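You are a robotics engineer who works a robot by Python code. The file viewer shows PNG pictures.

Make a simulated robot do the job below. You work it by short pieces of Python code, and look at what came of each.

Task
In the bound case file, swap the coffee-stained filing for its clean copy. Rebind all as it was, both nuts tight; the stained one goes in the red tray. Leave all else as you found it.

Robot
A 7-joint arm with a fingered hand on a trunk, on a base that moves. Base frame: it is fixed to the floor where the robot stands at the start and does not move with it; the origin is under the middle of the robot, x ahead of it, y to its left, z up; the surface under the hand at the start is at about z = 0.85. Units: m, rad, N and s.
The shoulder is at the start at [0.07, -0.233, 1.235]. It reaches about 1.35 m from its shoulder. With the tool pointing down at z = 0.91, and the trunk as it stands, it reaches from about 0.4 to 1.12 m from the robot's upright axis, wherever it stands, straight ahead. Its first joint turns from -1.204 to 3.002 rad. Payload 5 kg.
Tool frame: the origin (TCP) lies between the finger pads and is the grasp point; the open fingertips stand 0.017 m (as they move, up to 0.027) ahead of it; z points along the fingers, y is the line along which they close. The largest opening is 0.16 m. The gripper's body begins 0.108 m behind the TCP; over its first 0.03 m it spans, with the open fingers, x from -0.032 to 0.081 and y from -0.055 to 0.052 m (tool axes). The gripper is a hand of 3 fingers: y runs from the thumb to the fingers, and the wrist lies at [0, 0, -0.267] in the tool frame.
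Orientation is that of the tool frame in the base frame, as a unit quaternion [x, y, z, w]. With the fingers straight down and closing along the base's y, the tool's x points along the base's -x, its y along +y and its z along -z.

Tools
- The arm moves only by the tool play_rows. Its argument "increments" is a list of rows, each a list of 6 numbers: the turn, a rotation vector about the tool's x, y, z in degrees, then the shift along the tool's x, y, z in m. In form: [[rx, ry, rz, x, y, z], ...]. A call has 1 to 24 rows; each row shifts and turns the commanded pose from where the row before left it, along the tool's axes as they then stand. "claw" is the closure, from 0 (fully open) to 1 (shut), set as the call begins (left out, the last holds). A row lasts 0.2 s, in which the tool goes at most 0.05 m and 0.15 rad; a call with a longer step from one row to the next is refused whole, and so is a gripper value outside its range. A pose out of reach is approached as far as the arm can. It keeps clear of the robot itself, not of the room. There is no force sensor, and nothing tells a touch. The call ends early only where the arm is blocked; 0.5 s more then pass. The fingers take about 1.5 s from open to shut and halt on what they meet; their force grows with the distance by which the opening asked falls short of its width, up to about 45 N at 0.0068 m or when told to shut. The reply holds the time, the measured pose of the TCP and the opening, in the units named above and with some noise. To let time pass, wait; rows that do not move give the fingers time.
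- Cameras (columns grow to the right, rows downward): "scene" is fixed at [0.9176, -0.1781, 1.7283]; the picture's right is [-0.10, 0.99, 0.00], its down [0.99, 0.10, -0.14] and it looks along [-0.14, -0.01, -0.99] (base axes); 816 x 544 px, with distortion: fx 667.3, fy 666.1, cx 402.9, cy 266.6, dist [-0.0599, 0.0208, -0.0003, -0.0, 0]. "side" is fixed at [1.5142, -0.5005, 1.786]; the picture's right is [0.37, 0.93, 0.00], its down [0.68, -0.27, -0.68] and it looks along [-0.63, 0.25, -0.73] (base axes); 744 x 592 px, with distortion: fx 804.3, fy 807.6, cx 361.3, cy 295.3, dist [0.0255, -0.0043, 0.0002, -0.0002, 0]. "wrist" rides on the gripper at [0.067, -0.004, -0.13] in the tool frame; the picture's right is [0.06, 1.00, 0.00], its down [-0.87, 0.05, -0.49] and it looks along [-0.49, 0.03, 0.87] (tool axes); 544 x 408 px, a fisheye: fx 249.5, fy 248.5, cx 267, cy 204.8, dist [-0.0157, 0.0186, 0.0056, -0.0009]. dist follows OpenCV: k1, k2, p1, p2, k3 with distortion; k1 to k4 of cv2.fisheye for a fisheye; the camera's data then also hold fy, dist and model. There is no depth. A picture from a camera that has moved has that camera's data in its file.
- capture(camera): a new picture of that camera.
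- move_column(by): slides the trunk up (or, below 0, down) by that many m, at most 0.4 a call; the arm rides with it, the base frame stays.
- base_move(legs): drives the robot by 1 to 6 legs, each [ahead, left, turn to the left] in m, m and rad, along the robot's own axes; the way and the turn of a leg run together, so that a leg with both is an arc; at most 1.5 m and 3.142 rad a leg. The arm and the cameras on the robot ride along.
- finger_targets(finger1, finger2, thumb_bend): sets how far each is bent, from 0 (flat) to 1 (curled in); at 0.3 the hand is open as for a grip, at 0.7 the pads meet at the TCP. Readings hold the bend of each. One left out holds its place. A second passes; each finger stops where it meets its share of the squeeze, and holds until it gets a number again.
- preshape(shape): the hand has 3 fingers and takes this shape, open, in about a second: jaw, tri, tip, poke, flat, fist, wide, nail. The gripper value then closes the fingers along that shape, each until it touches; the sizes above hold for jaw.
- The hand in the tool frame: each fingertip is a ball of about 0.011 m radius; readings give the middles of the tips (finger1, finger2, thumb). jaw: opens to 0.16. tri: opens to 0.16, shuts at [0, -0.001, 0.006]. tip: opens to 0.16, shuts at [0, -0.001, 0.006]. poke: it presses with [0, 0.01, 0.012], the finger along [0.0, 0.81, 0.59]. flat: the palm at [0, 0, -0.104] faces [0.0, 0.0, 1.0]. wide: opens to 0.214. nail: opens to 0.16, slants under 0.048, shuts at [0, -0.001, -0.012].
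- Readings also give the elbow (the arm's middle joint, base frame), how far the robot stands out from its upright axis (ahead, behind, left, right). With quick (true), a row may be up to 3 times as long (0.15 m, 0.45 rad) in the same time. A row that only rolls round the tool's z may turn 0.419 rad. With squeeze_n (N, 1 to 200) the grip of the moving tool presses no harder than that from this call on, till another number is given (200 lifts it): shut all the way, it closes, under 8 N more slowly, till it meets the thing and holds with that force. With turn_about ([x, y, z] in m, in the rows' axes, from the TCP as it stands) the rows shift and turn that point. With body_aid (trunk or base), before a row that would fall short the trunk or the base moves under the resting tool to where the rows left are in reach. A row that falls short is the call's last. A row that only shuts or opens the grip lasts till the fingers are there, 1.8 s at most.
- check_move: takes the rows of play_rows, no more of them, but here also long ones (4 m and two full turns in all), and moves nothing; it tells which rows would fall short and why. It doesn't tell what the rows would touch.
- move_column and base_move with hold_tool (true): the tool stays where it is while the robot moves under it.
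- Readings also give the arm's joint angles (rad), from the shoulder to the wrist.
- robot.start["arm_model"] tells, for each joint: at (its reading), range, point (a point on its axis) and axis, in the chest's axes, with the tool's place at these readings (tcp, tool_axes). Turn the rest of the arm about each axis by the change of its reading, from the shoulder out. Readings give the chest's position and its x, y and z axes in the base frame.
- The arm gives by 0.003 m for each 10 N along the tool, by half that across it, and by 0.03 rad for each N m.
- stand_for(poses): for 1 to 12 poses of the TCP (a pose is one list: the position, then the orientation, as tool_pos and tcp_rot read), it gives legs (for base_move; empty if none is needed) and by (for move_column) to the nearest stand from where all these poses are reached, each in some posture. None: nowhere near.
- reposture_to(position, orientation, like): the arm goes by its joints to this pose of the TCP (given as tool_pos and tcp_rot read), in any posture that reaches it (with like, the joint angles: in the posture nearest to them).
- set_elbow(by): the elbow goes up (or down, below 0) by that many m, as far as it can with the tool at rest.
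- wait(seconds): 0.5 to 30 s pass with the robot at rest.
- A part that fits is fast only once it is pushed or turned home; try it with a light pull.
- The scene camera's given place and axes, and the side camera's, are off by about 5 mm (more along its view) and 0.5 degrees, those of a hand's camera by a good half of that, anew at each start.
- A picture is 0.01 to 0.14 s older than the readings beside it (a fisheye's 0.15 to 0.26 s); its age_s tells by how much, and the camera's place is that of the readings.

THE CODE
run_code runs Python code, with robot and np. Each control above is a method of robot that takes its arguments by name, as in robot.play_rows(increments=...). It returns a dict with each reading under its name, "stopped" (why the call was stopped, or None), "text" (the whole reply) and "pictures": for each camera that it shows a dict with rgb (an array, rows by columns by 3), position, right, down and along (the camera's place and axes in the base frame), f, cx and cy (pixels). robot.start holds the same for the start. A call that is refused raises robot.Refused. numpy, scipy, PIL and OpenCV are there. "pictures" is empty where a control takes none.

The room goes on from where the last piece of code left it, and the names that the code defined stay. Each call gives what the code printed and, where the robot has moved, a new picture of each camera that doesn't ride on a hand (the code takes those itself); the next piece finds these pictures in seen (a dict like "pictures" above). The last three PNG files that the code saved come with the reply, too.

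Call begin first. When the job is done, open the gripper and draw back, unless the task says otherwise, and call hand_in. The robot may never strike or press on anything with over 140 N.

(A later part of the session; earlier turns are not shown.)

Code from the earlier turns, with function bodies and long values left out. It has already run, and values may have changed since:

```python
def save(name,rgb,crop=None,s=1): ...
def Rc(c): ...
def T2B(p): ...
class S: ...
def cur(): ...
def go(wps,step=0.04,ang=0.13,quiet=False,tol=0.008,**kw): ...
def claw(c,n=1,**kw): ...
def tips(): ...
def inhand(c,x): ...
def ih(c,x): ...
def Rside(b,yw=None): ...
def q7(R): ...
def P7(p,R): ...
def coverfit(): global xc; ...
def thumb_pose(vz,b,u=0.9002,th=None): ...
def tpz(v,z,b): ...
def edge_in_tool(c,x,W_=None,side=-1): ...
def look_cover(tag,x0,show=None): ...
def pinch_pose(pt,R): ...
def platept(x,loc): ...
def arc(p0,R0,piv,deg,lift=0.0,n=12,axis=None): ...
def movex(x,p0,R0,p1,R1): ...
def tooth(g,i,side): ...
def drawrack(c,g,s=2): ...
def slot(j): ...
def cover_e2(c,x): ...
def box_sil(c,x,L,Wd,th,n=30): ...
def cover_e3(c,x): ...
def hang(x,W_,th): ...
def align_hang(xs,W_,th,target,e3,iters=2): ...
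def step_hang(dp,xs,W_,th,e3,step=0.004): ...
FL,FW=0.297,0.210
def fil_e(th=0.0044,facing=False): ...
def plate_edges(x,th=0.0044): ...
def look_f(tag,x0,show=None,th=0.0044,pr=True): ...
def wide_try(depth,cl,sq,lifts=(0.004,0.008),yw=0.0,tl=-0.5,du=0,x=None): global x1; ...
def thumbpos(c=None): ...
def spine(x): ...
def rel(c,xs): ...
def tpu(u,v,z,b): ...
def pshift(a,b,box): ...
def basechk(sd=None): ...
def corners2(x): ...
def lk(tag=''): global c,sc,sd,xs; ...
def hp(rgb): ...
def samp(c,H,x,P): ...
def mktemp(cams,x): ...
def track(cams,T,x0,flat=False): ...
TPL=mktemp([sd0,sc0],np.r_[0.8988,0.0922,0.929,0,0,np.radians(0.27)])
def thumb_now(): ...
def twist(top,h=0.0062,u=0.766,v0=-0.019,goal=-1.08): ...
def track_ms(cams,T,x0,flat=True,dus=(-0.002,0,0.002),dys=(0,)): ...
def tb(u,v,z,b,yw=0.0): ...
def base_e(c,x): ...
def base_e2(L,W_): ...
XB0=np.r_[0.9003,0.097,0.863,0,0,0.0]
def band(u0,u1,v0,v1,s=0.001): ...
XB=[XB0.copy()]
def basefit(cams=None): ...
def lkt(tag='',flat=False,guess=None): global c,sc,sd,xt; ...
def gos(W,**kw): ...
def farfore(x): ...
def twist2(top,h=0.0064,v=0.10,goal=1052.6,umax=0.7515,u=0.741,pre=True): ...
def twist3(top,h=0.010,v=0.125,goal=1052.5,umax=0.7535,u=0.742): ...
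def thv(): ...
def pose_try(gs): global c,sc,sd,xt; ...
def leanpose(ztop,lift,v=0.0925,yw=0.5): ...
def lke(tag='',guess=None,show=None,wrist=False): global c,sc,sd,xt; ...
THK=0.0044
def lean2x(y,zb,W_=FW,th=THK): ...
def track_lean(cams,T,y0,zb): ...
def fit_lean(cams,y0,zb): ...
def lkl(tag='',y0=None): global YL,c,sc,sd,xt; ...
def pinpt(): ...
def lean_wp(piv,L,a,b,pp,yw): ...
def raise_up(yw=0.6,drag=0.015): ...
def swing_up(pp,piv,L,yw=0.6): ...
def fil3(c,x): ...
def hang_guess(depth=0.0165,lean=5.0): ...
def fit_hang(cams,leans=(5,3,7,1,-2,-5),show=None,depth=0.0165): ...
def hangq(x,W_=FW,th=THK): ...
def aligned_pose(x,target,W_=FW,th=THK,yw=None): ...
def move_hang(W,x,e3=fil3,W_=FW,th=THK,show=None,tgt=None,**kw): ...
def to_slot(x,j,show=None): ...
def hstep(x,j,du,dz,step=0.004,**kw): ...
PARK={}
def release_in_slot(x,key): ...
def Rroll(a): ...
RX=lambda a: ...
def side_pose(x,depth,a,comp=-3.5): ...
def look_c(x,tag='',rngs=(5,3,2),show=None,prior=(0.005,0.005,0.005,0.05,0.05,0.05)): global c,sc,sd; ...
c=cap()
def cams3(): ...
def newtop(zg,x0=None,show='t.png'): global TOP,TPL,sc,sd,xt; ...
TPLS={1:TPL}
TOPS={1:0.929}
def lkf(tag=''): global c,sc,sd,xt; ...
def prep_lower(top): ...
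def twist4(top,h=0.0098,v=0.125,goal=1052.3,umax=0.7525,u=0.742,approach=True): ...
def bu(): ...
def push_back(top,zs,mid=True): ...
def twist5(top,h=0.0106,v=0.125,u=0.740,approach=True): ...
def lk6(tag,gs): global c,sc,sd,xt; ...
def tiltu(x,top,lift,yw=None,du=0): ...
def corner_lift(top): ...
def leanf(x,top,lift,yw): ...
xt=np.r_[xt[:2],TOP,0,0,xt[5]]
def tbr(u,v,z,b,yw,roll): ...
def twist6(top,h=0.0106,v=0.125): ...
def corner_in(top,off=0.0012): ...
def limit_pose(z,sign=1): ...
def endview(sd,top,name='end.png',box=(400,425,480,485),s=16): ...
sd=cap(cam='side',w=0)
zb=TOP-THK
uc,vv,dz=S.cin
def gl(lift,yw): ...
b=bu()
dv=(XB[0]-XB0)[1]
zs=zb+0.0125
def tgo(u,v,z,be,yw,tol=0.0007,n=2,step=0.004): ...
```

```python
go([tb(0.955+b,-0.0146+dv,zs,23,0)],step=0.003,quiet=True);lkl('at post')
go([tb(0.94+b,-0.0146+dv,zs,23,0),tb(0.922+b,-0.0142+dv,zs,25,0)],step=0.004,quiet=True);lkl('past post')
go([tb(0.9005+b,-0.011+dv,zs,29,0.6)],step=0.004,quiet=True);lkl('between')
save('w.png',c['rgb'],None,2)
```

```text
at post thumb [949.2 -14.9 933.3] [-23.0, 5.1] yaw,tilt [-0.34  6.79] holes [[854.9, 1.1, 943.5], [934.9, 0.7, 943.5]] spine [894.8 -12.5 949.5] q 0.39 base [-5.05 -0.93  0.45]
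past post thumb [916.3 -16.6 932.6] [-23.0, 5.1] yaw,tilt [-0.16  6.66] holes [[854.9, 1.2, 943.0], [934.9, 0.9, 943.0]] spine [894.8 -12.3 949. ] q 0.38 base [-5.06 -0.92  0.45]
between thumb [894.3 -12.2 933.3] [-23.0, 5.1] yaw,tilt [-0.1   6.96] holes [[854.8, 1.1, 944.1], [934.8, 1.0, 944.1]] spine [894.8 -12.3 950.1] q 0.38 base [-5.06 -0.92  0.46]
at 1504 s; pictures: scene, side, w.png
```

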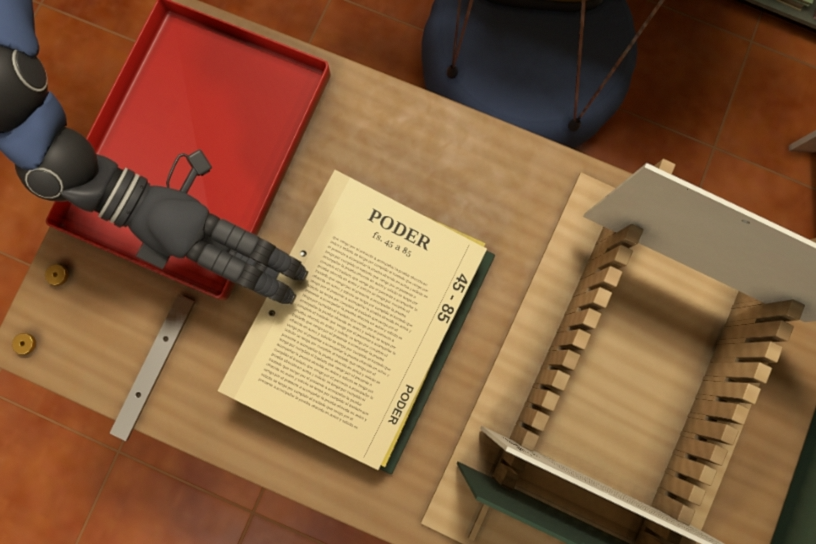

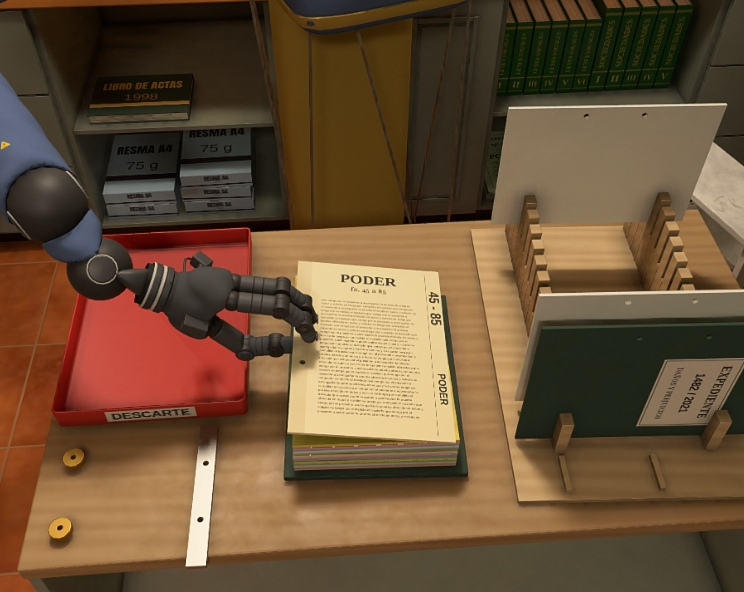

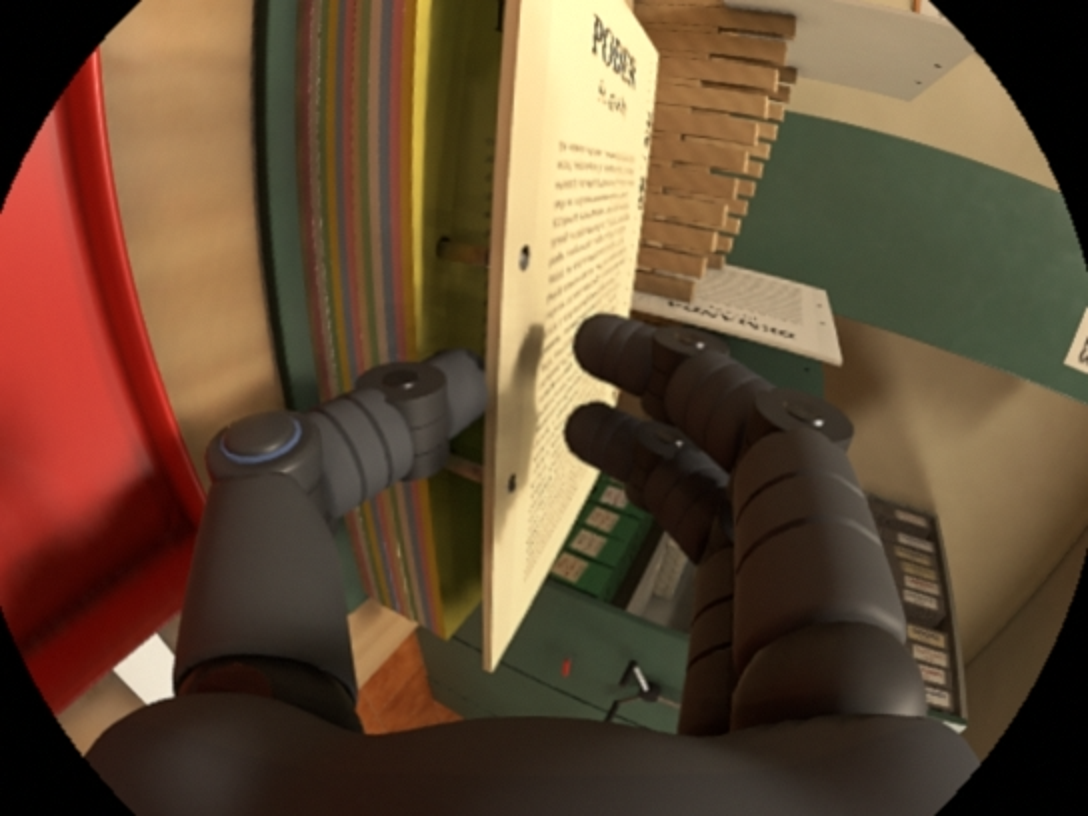

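```python
go([tb(0.9005+b,0.0015+dv,zs,29,0.6)],step=0.004,quiet=True);lkl('deep')
claw(1,4,squeeze_n=35);print(tips(),S.last['finger_gap']);lkl('pinched',YL+np.r_[0,0,0,0.04])
save('w.png',c['rgb'],None,2)
```

```text
deep thumb [894.2  -0.1 932.9] [-23.0, 5.1] yaw,tilt [-0.06  7.36] holes [[854.8, 1.3, 945.4], [934.8, 1.2, 945.4]] spine [894.8 -12.1 951.5] q 0.39 base [-5.05 -0.92  0.46]
[[15.0, 5.0, 4.1], [-14.2, 5.5, 3.7], [-0.1, -17.2, 2.6]] 0.0083
pinched thumb [895.1   0.9 933.1] [-17.2, 2.6] yaw,tilt [-0.08  8.55] holes [[854.8, 1.0, 949.4], [934.8, 0.9, 949.4]] spine [894.8 -12.2 955.9] q 0.4 base [-5.05 -0.95  0.47]
at 1508 s; pictures: scene, side, w.png
```

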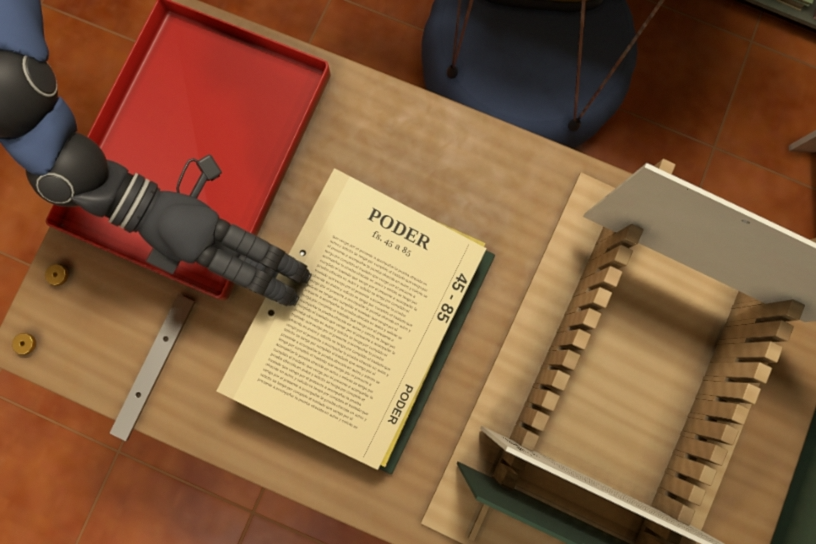

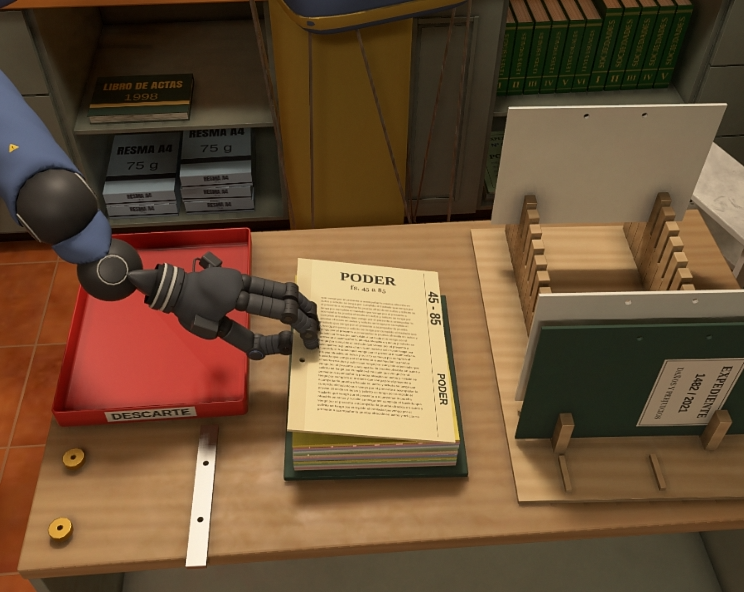

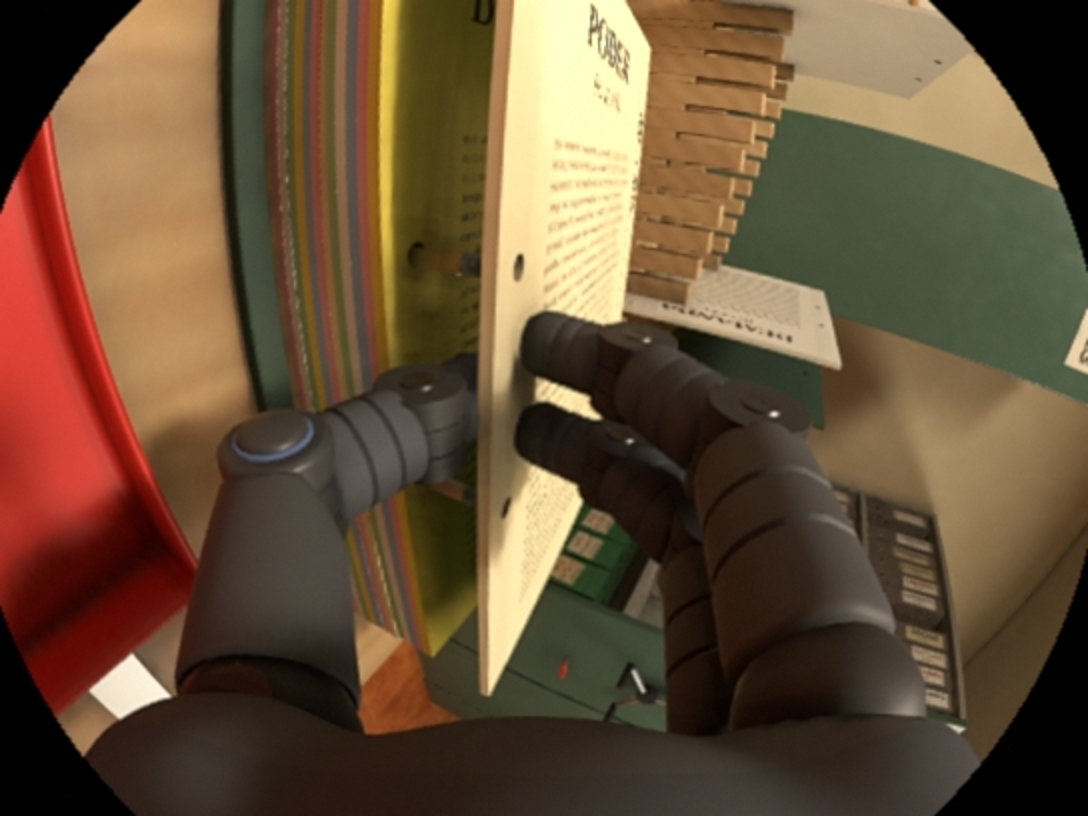

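```python
def clear_posts(goal=0.9555):
    hz=platept(xt,[0,-0.091,-THK])[2];d=goal-hz
    if d>0.0005:
        a=YL[3]+d/2/0.196
        go([(cur()+d*np.array([0,np.tan(a),1.0]),None)],step=0.003,quiet=True);lkl('clear',YL+np.r_[0,d*np.tan(a),0,d/0.196])
clear_posts()
PP,PIV,LL=raise_up()
save('w.png',c['rgb'],None,2)
```

```text
clear thumb [895.1   0.9 938.6] [-17.2, 2.6] yaw,tilt [-0.04 10.29] holes [[854.8, 1.1, 955.3], [934.8, 1.0, 955.3]] spine [894.8 -12.  962.1] q 0.4 base [-5.04 -0.96  0.47]
L 0.18832425618230983 a 10.286710867635923 9.959148398879918
square thumb [ 894.8    8.2 1001.4] [-15.3, 2.8] yaw,tilt [ 0.58 30.84] holes [[854.5, 8.8, 1020.8], [934.5, 9.6, 1020.8]] spine [ 894.6   -0.6 1031.7] q 0.51 base [-5.04 -0.98  0.48]
[[15.3, 5.3, 4.4], [-14.2, 5.5, 3.7], [-0.4, -15.3, 2.8]] [ -0.   -1.4 -17.3]
at 1514 s; pictures: scene, side, w.png
```

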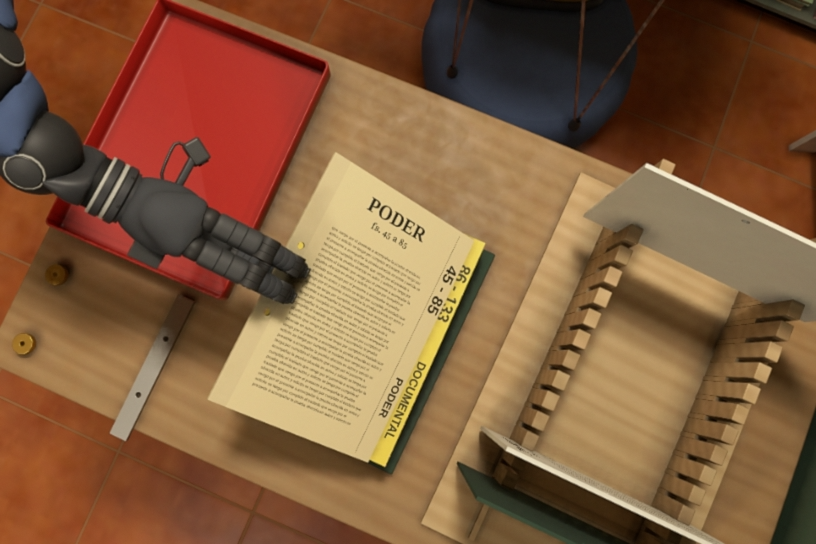

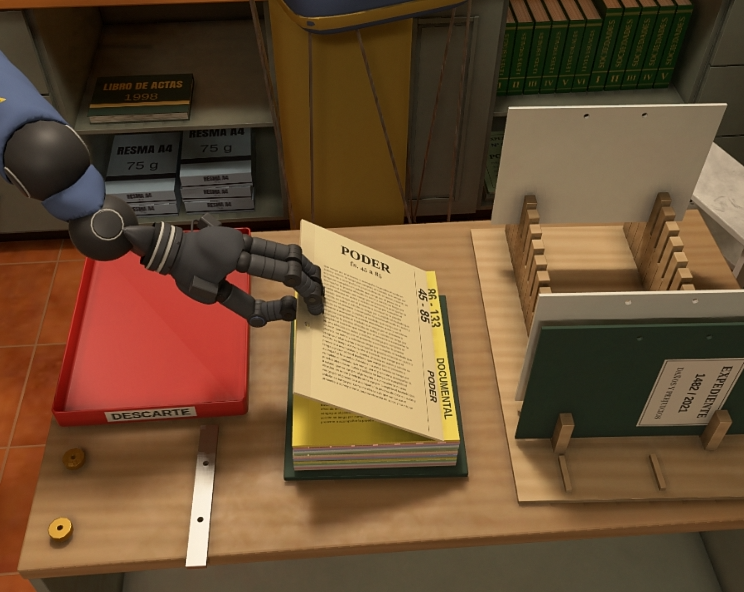

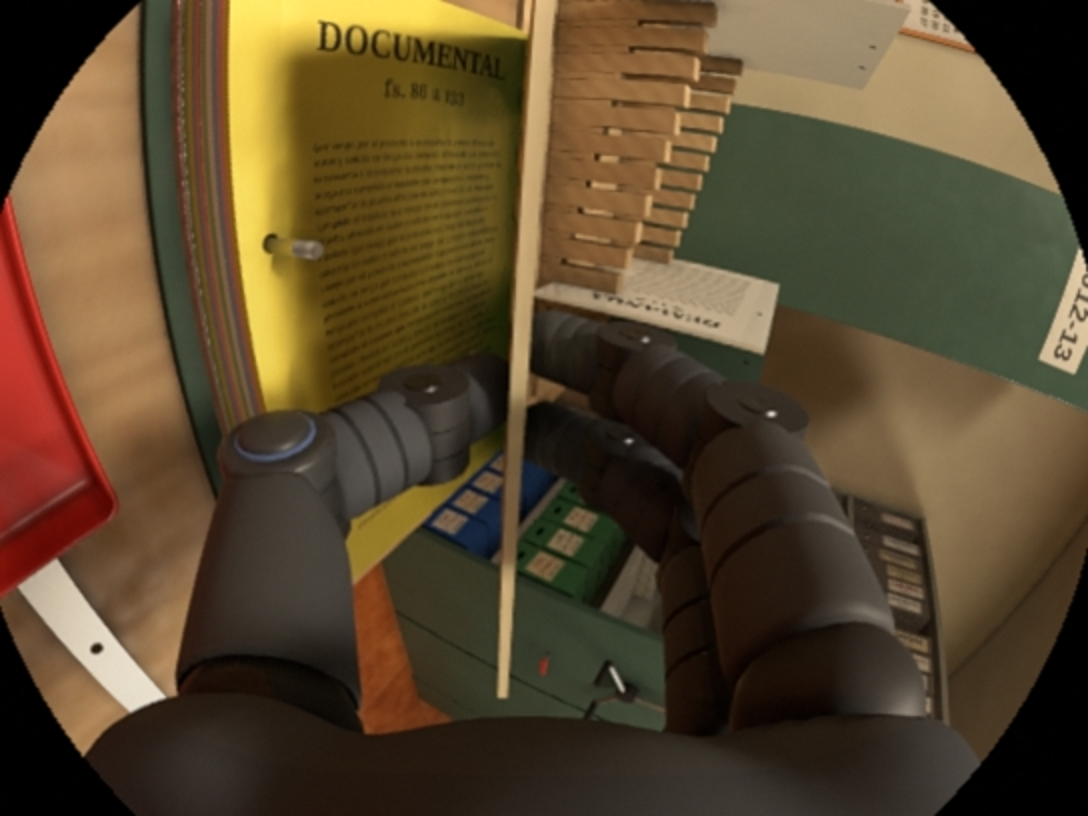

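```python
swing_up(PP,PIV,LL)
cs=cams3();xh=fit_hang(cs,show='h.png')
```

```text
[[14.9, 3.9, 3.4], [-14.2, 5.5, 3.7], [0.5, -15.5, 2.4]] 0.0066
lean start 5 sd [0.05 0.07 0.08] [0.04 0.03 0.04] inl 148/168
bottom [914.6 108.1 998.7] yaw 1.38 roll -0.33 lean -3.15
at 1521 s; pictures: scene, side, h.png
```

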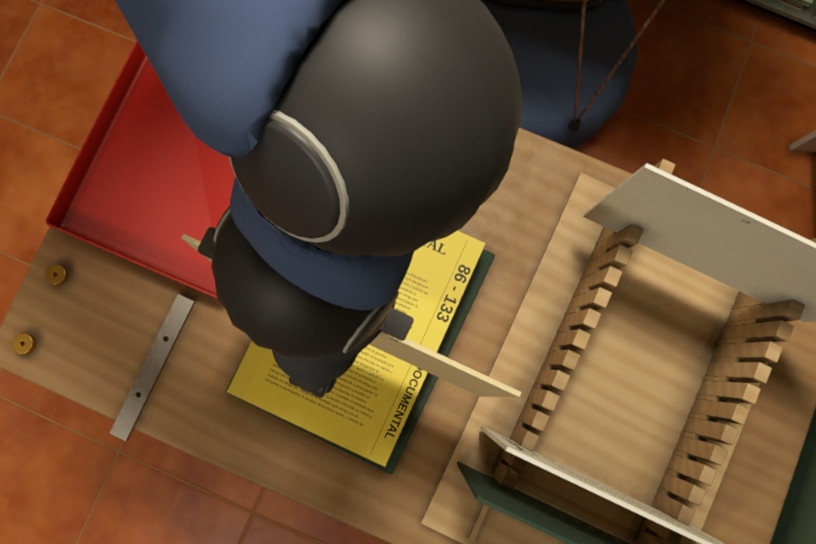

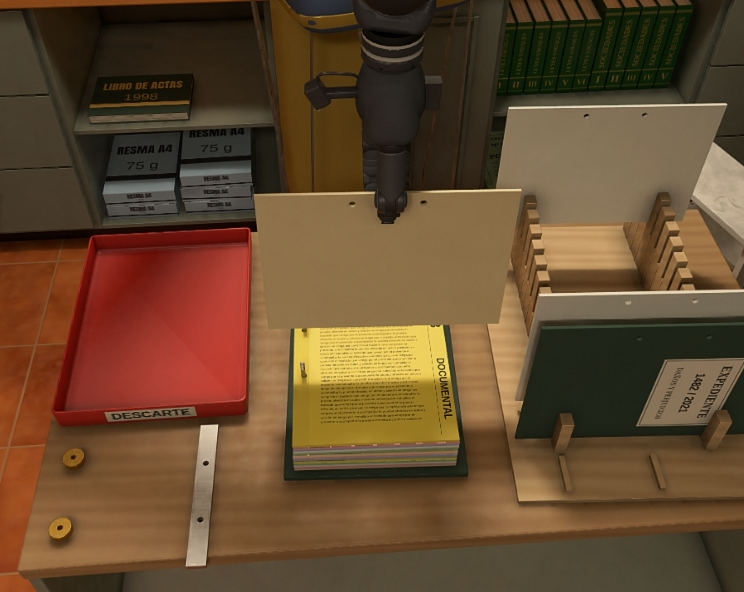

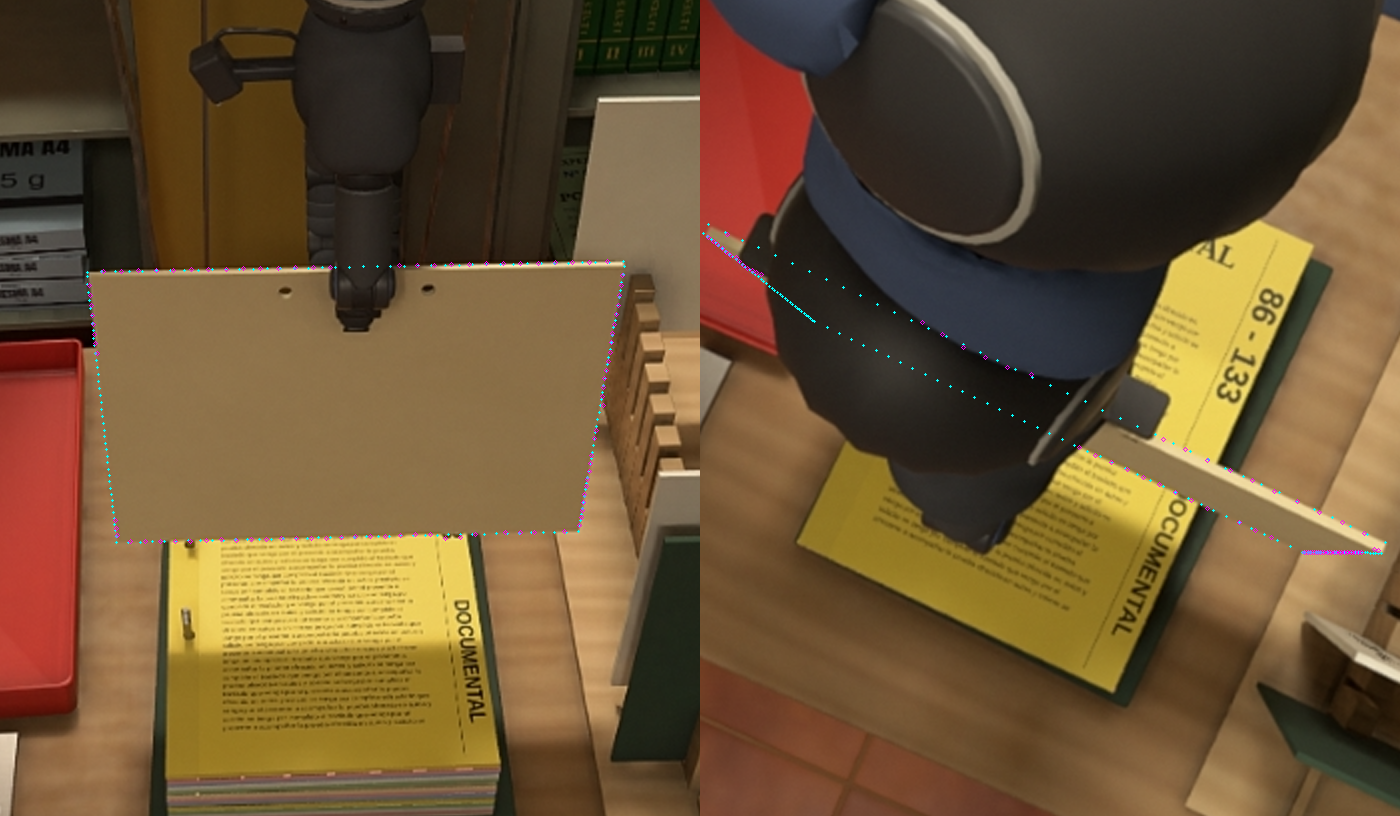

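```python
print(slot(4))
xh=to_slot(xh,4,show='h.png')
```

```text
[0.8931 0.4374 0.949 ]
bottom [ 894.8  439.7 1023.6] yaw 1.34 roll -0.01 lean 0.2
     sd [0.08 0.1  0.2 ] [0.07 0.05 0.07] inl 93/108 vs carried [-1.3  2.3 -0.4] vs slot [ 1.7  2.3 74.6] gap 0.0072
bottom [896.5 438.2 965.5] yaw 0.84 roll 0.47 lean 0.33
     sd [0.1  0.09 0.19] [0.07 0.05 0.07] inl 90/97 vs carried [0.4 0.8 0.5] vs slot [ 3.4  0.8 16.5] gap 0.0073
at 1529 s; pictures: scene, side, h.png
```

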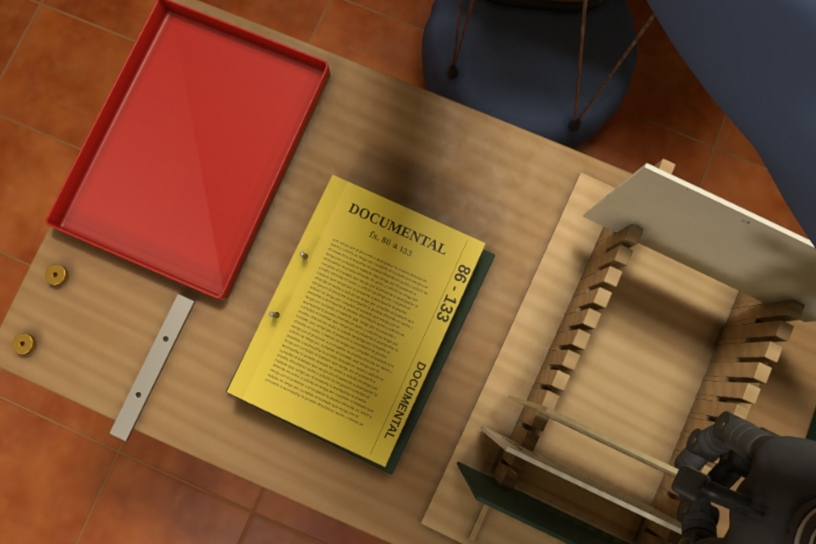

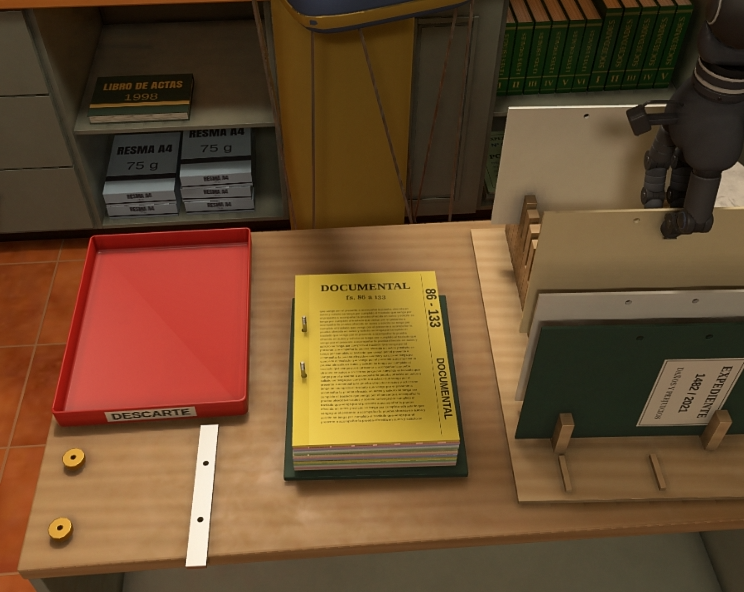

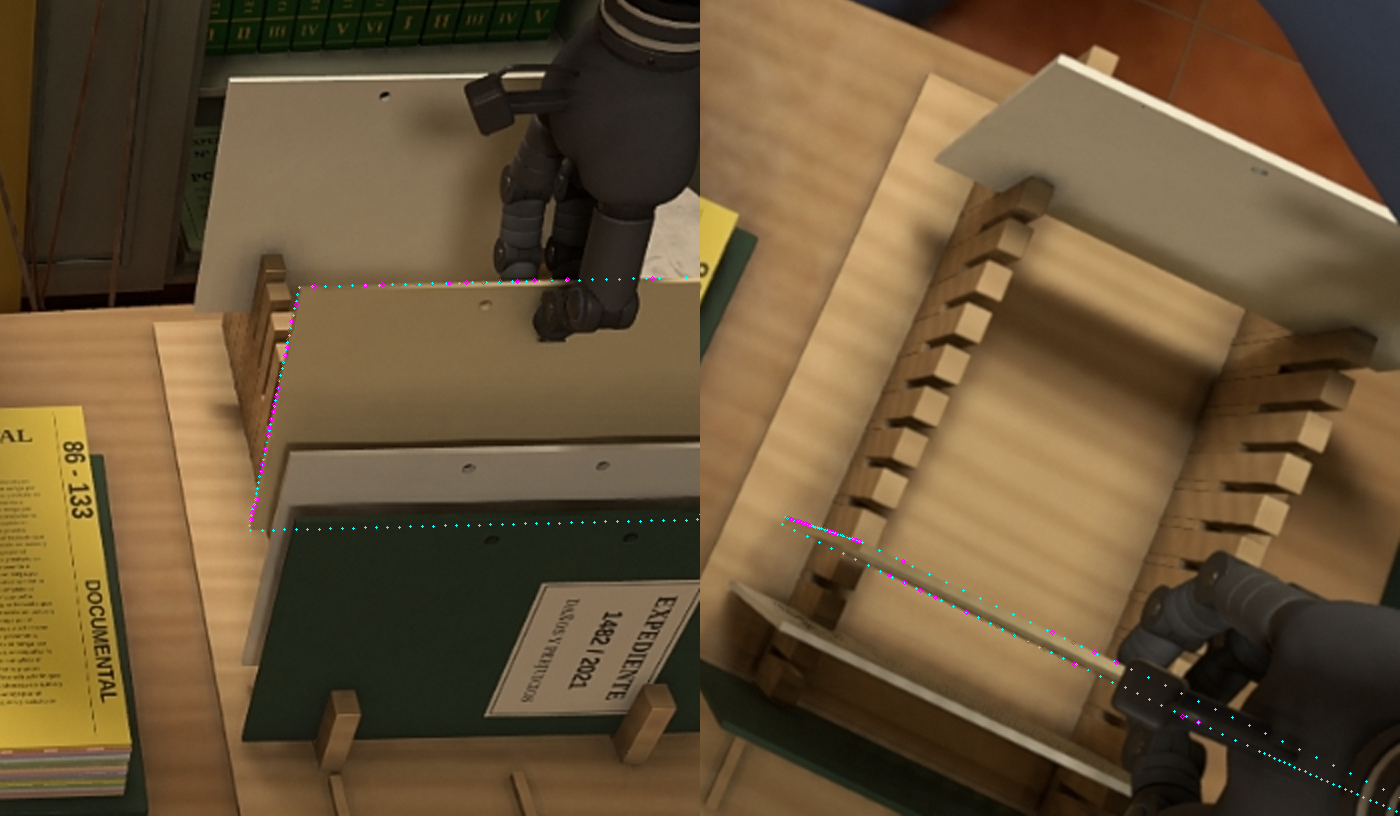

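```python
def into_slot(xh,j):
    xh=hstep(xh,j,0.003,0.003)
    xh=hstep(xh,j,-0.0015,0.003,step=0.002)
    xh=move_hang([(cur()+[0,0,-0.008],None)],xh,tgt=slot(j),step=0.003)
    m,_,_=hangq(xh,FW,THK)
    if m[2]-slot(j)[2]>-0.003: raise RuntimeError('did not enter')
    return xh
xh=into_slot(xh,4)
xh=move_hang([(cur()+[0,0,-0.03],None)],xh,tgt=slot(4),step=0.006,show='h.png')
```

```text
bottom [895.5 438.2 952.1] yaw 0.87 roll 0.54 lean 0.31
     sd [0.1  0.09 0.19] [0.06 0.05 0.07] inl 91/94 vs carried [-0.6  0.   0.1] vs slot [2.4 0.8 3.1] gap 0.0073
bottom [891.6 437.7 952. ] yaw 0.85 roll 0.39 lean 0.34
     sd [0.11 0.1  0.2 ] [0.07 0.06 0.07] inl 87/92 vs carried [ 0.  -0.5 -0. ] vs slot [-1.5  0.3  3. ] gap 0.0073
bottom [891.6 437.6 944.5] yaw 1.02 roll 0.46 lean 0.71
     sd [0.1 0.1 0.2] [0.06 0.06 0.07] inl 92/98 vs carried [-0.  -0.1  0.5] vs slot [-1.5  0.2 -4.5] gap 0.0064
bottom [890.7 438.7 913.9] yaw 1.11 roll 0.86 lean 1.59
     sd [0.1  0.09 0.25] [0.07 0.06 0.07] inl 93/114 vs carried [-0.9  1.  -0.6] vs slot [ -2.4   1.3 -35.1] gap 0.0063
at 1535 s; pictures: scene, side, h.png
```

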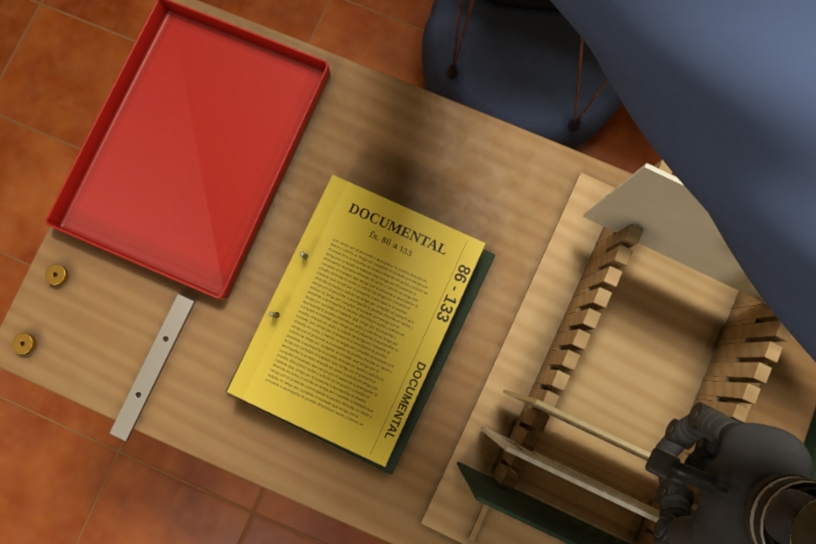

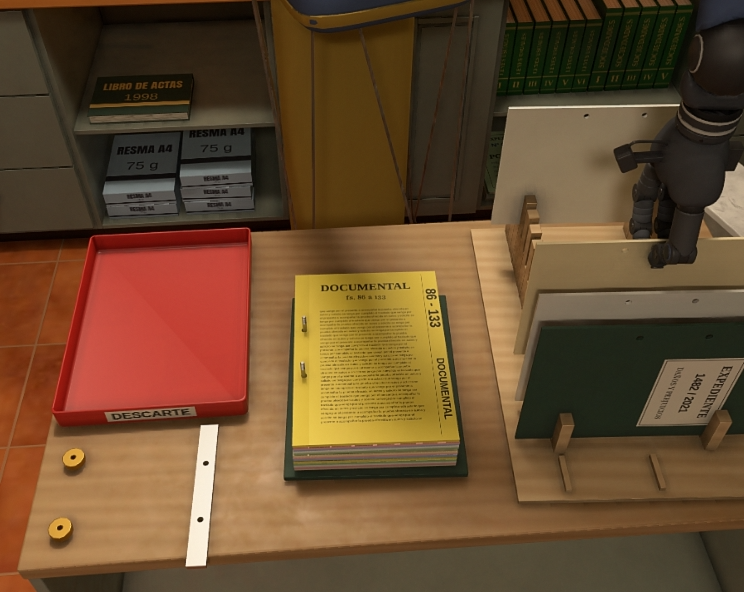

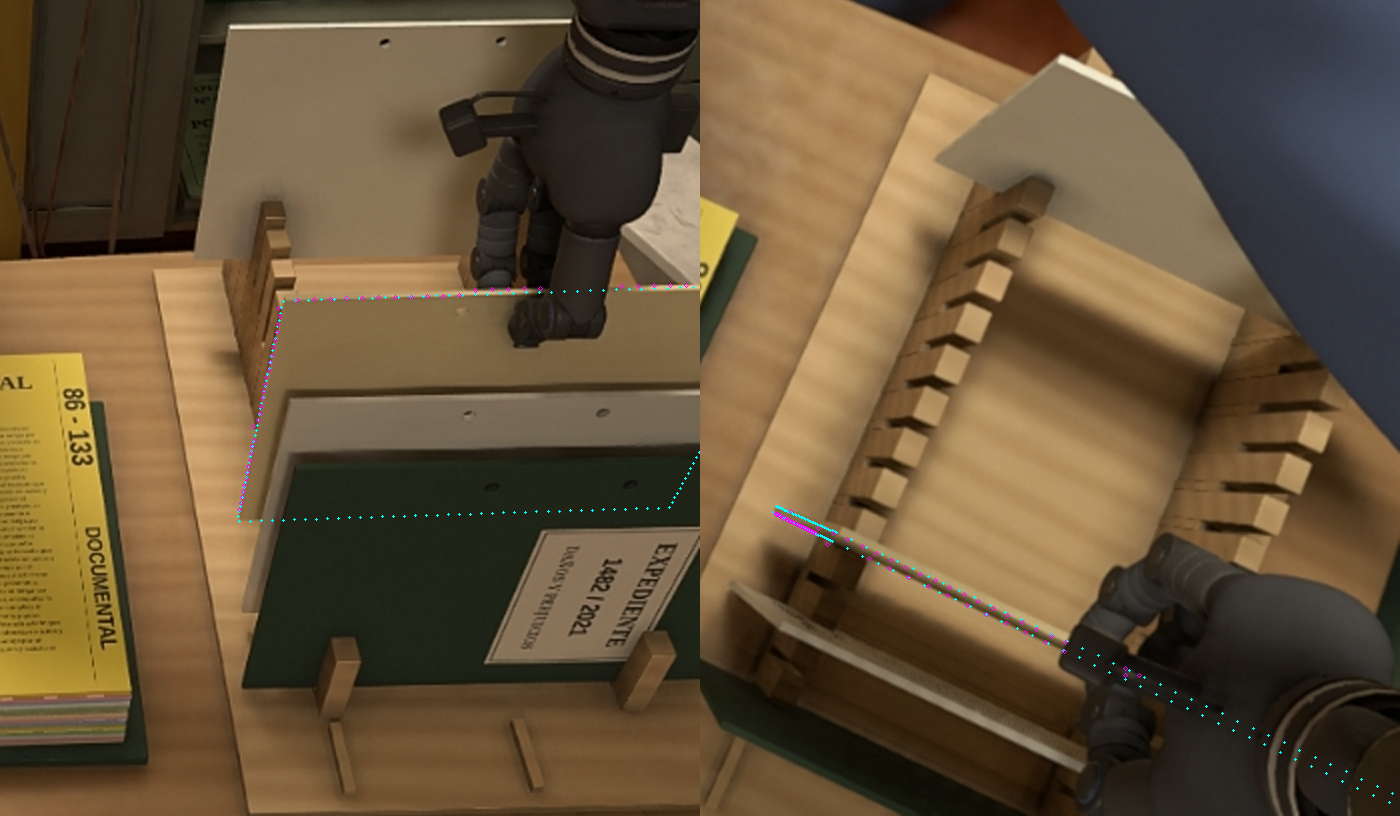

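```python
hang(PARK[1]['x'],FW,THK)
xh=hstep(xh,4,-0.002,-0.0585,step=0.005)
x3=release_in_slot(xh,2)
```

```text
bottom [943.8 437.6 877.8] yaw 0.92 roll 0.11 lean 0.17
bottom [889.8 437.9 890.8] yaw 1.31 roll 0.89 lean 1.75
     sd [0.16 0.09 0.24] [0.05 0.05 0.09] inl 90/144 vs carried [-1.3 -0.8  0.3] vs slot [ -3.3   0.5 -58.2] gap 0.0062
[[14.1, 19.9, 5.6], [-15.1, 20.1, 5.9], [0.4, -21.9, 5.2]]
bottom [890.  436.9 891.3] yaw 1.27 roll 0.71 lean 1.62
bottom [890.4 437.1 891.9] yaw 1.12 roll 0.8 lean 1.63
sd [0.12 0.09 0.21] [0.05 0.04 0.08] inl 116/158
at 1541 s; pictures: scene, side, rel.png
```

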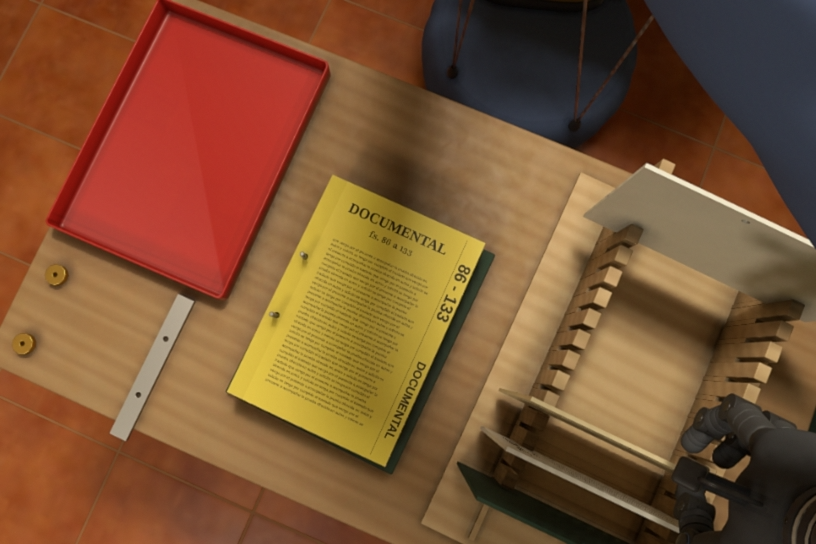

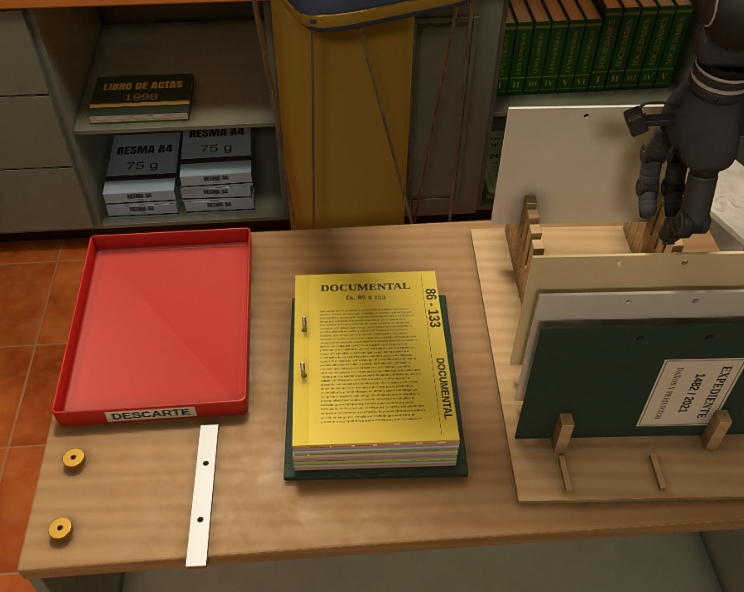

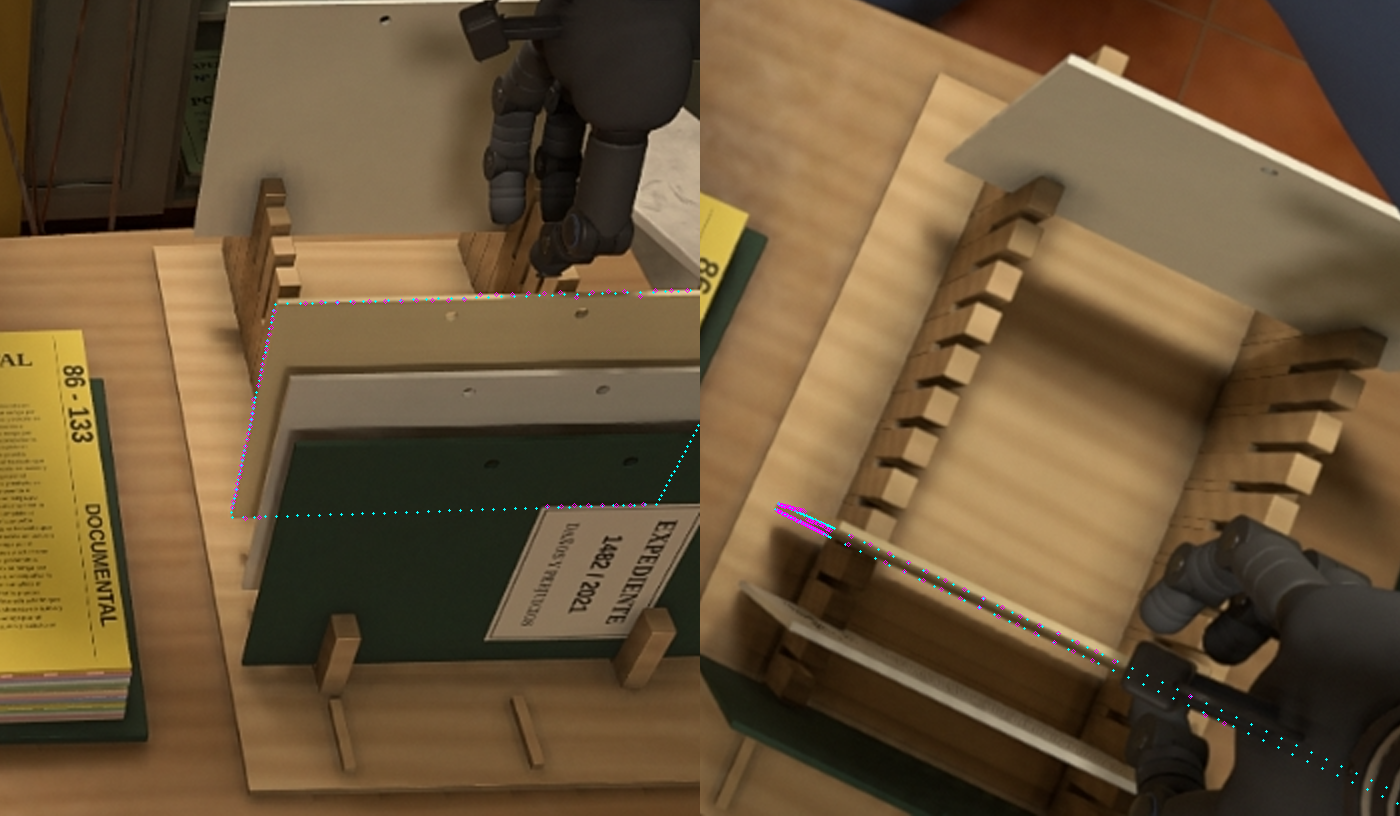

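```python
newtop(0.9203,x0=limit_pose(0.9203));TPLS[3]=TPL;TOPS[3]=TOP;print(TOPS,farfore(xt),farfore(limit_pose(0.92)))
endview(sd,TOP,box=(395,425,475,485))
```

```text
top pos [892.1  91.8 920.6] rot [-0.01  0.04  1.85] sd [0.06 0.04 0.13] [0.05 0.05 0.02] inl 215/215
base [-5.1  -1.01  0.51]
{1: 0.929, 2: np.float64(0.9246926430739111), 3: np.float64(0.9205826601886401)} 1037.6020865414644 1036.402297257992
at 1542 s; pictures: scene, side, t.png, end.png
```

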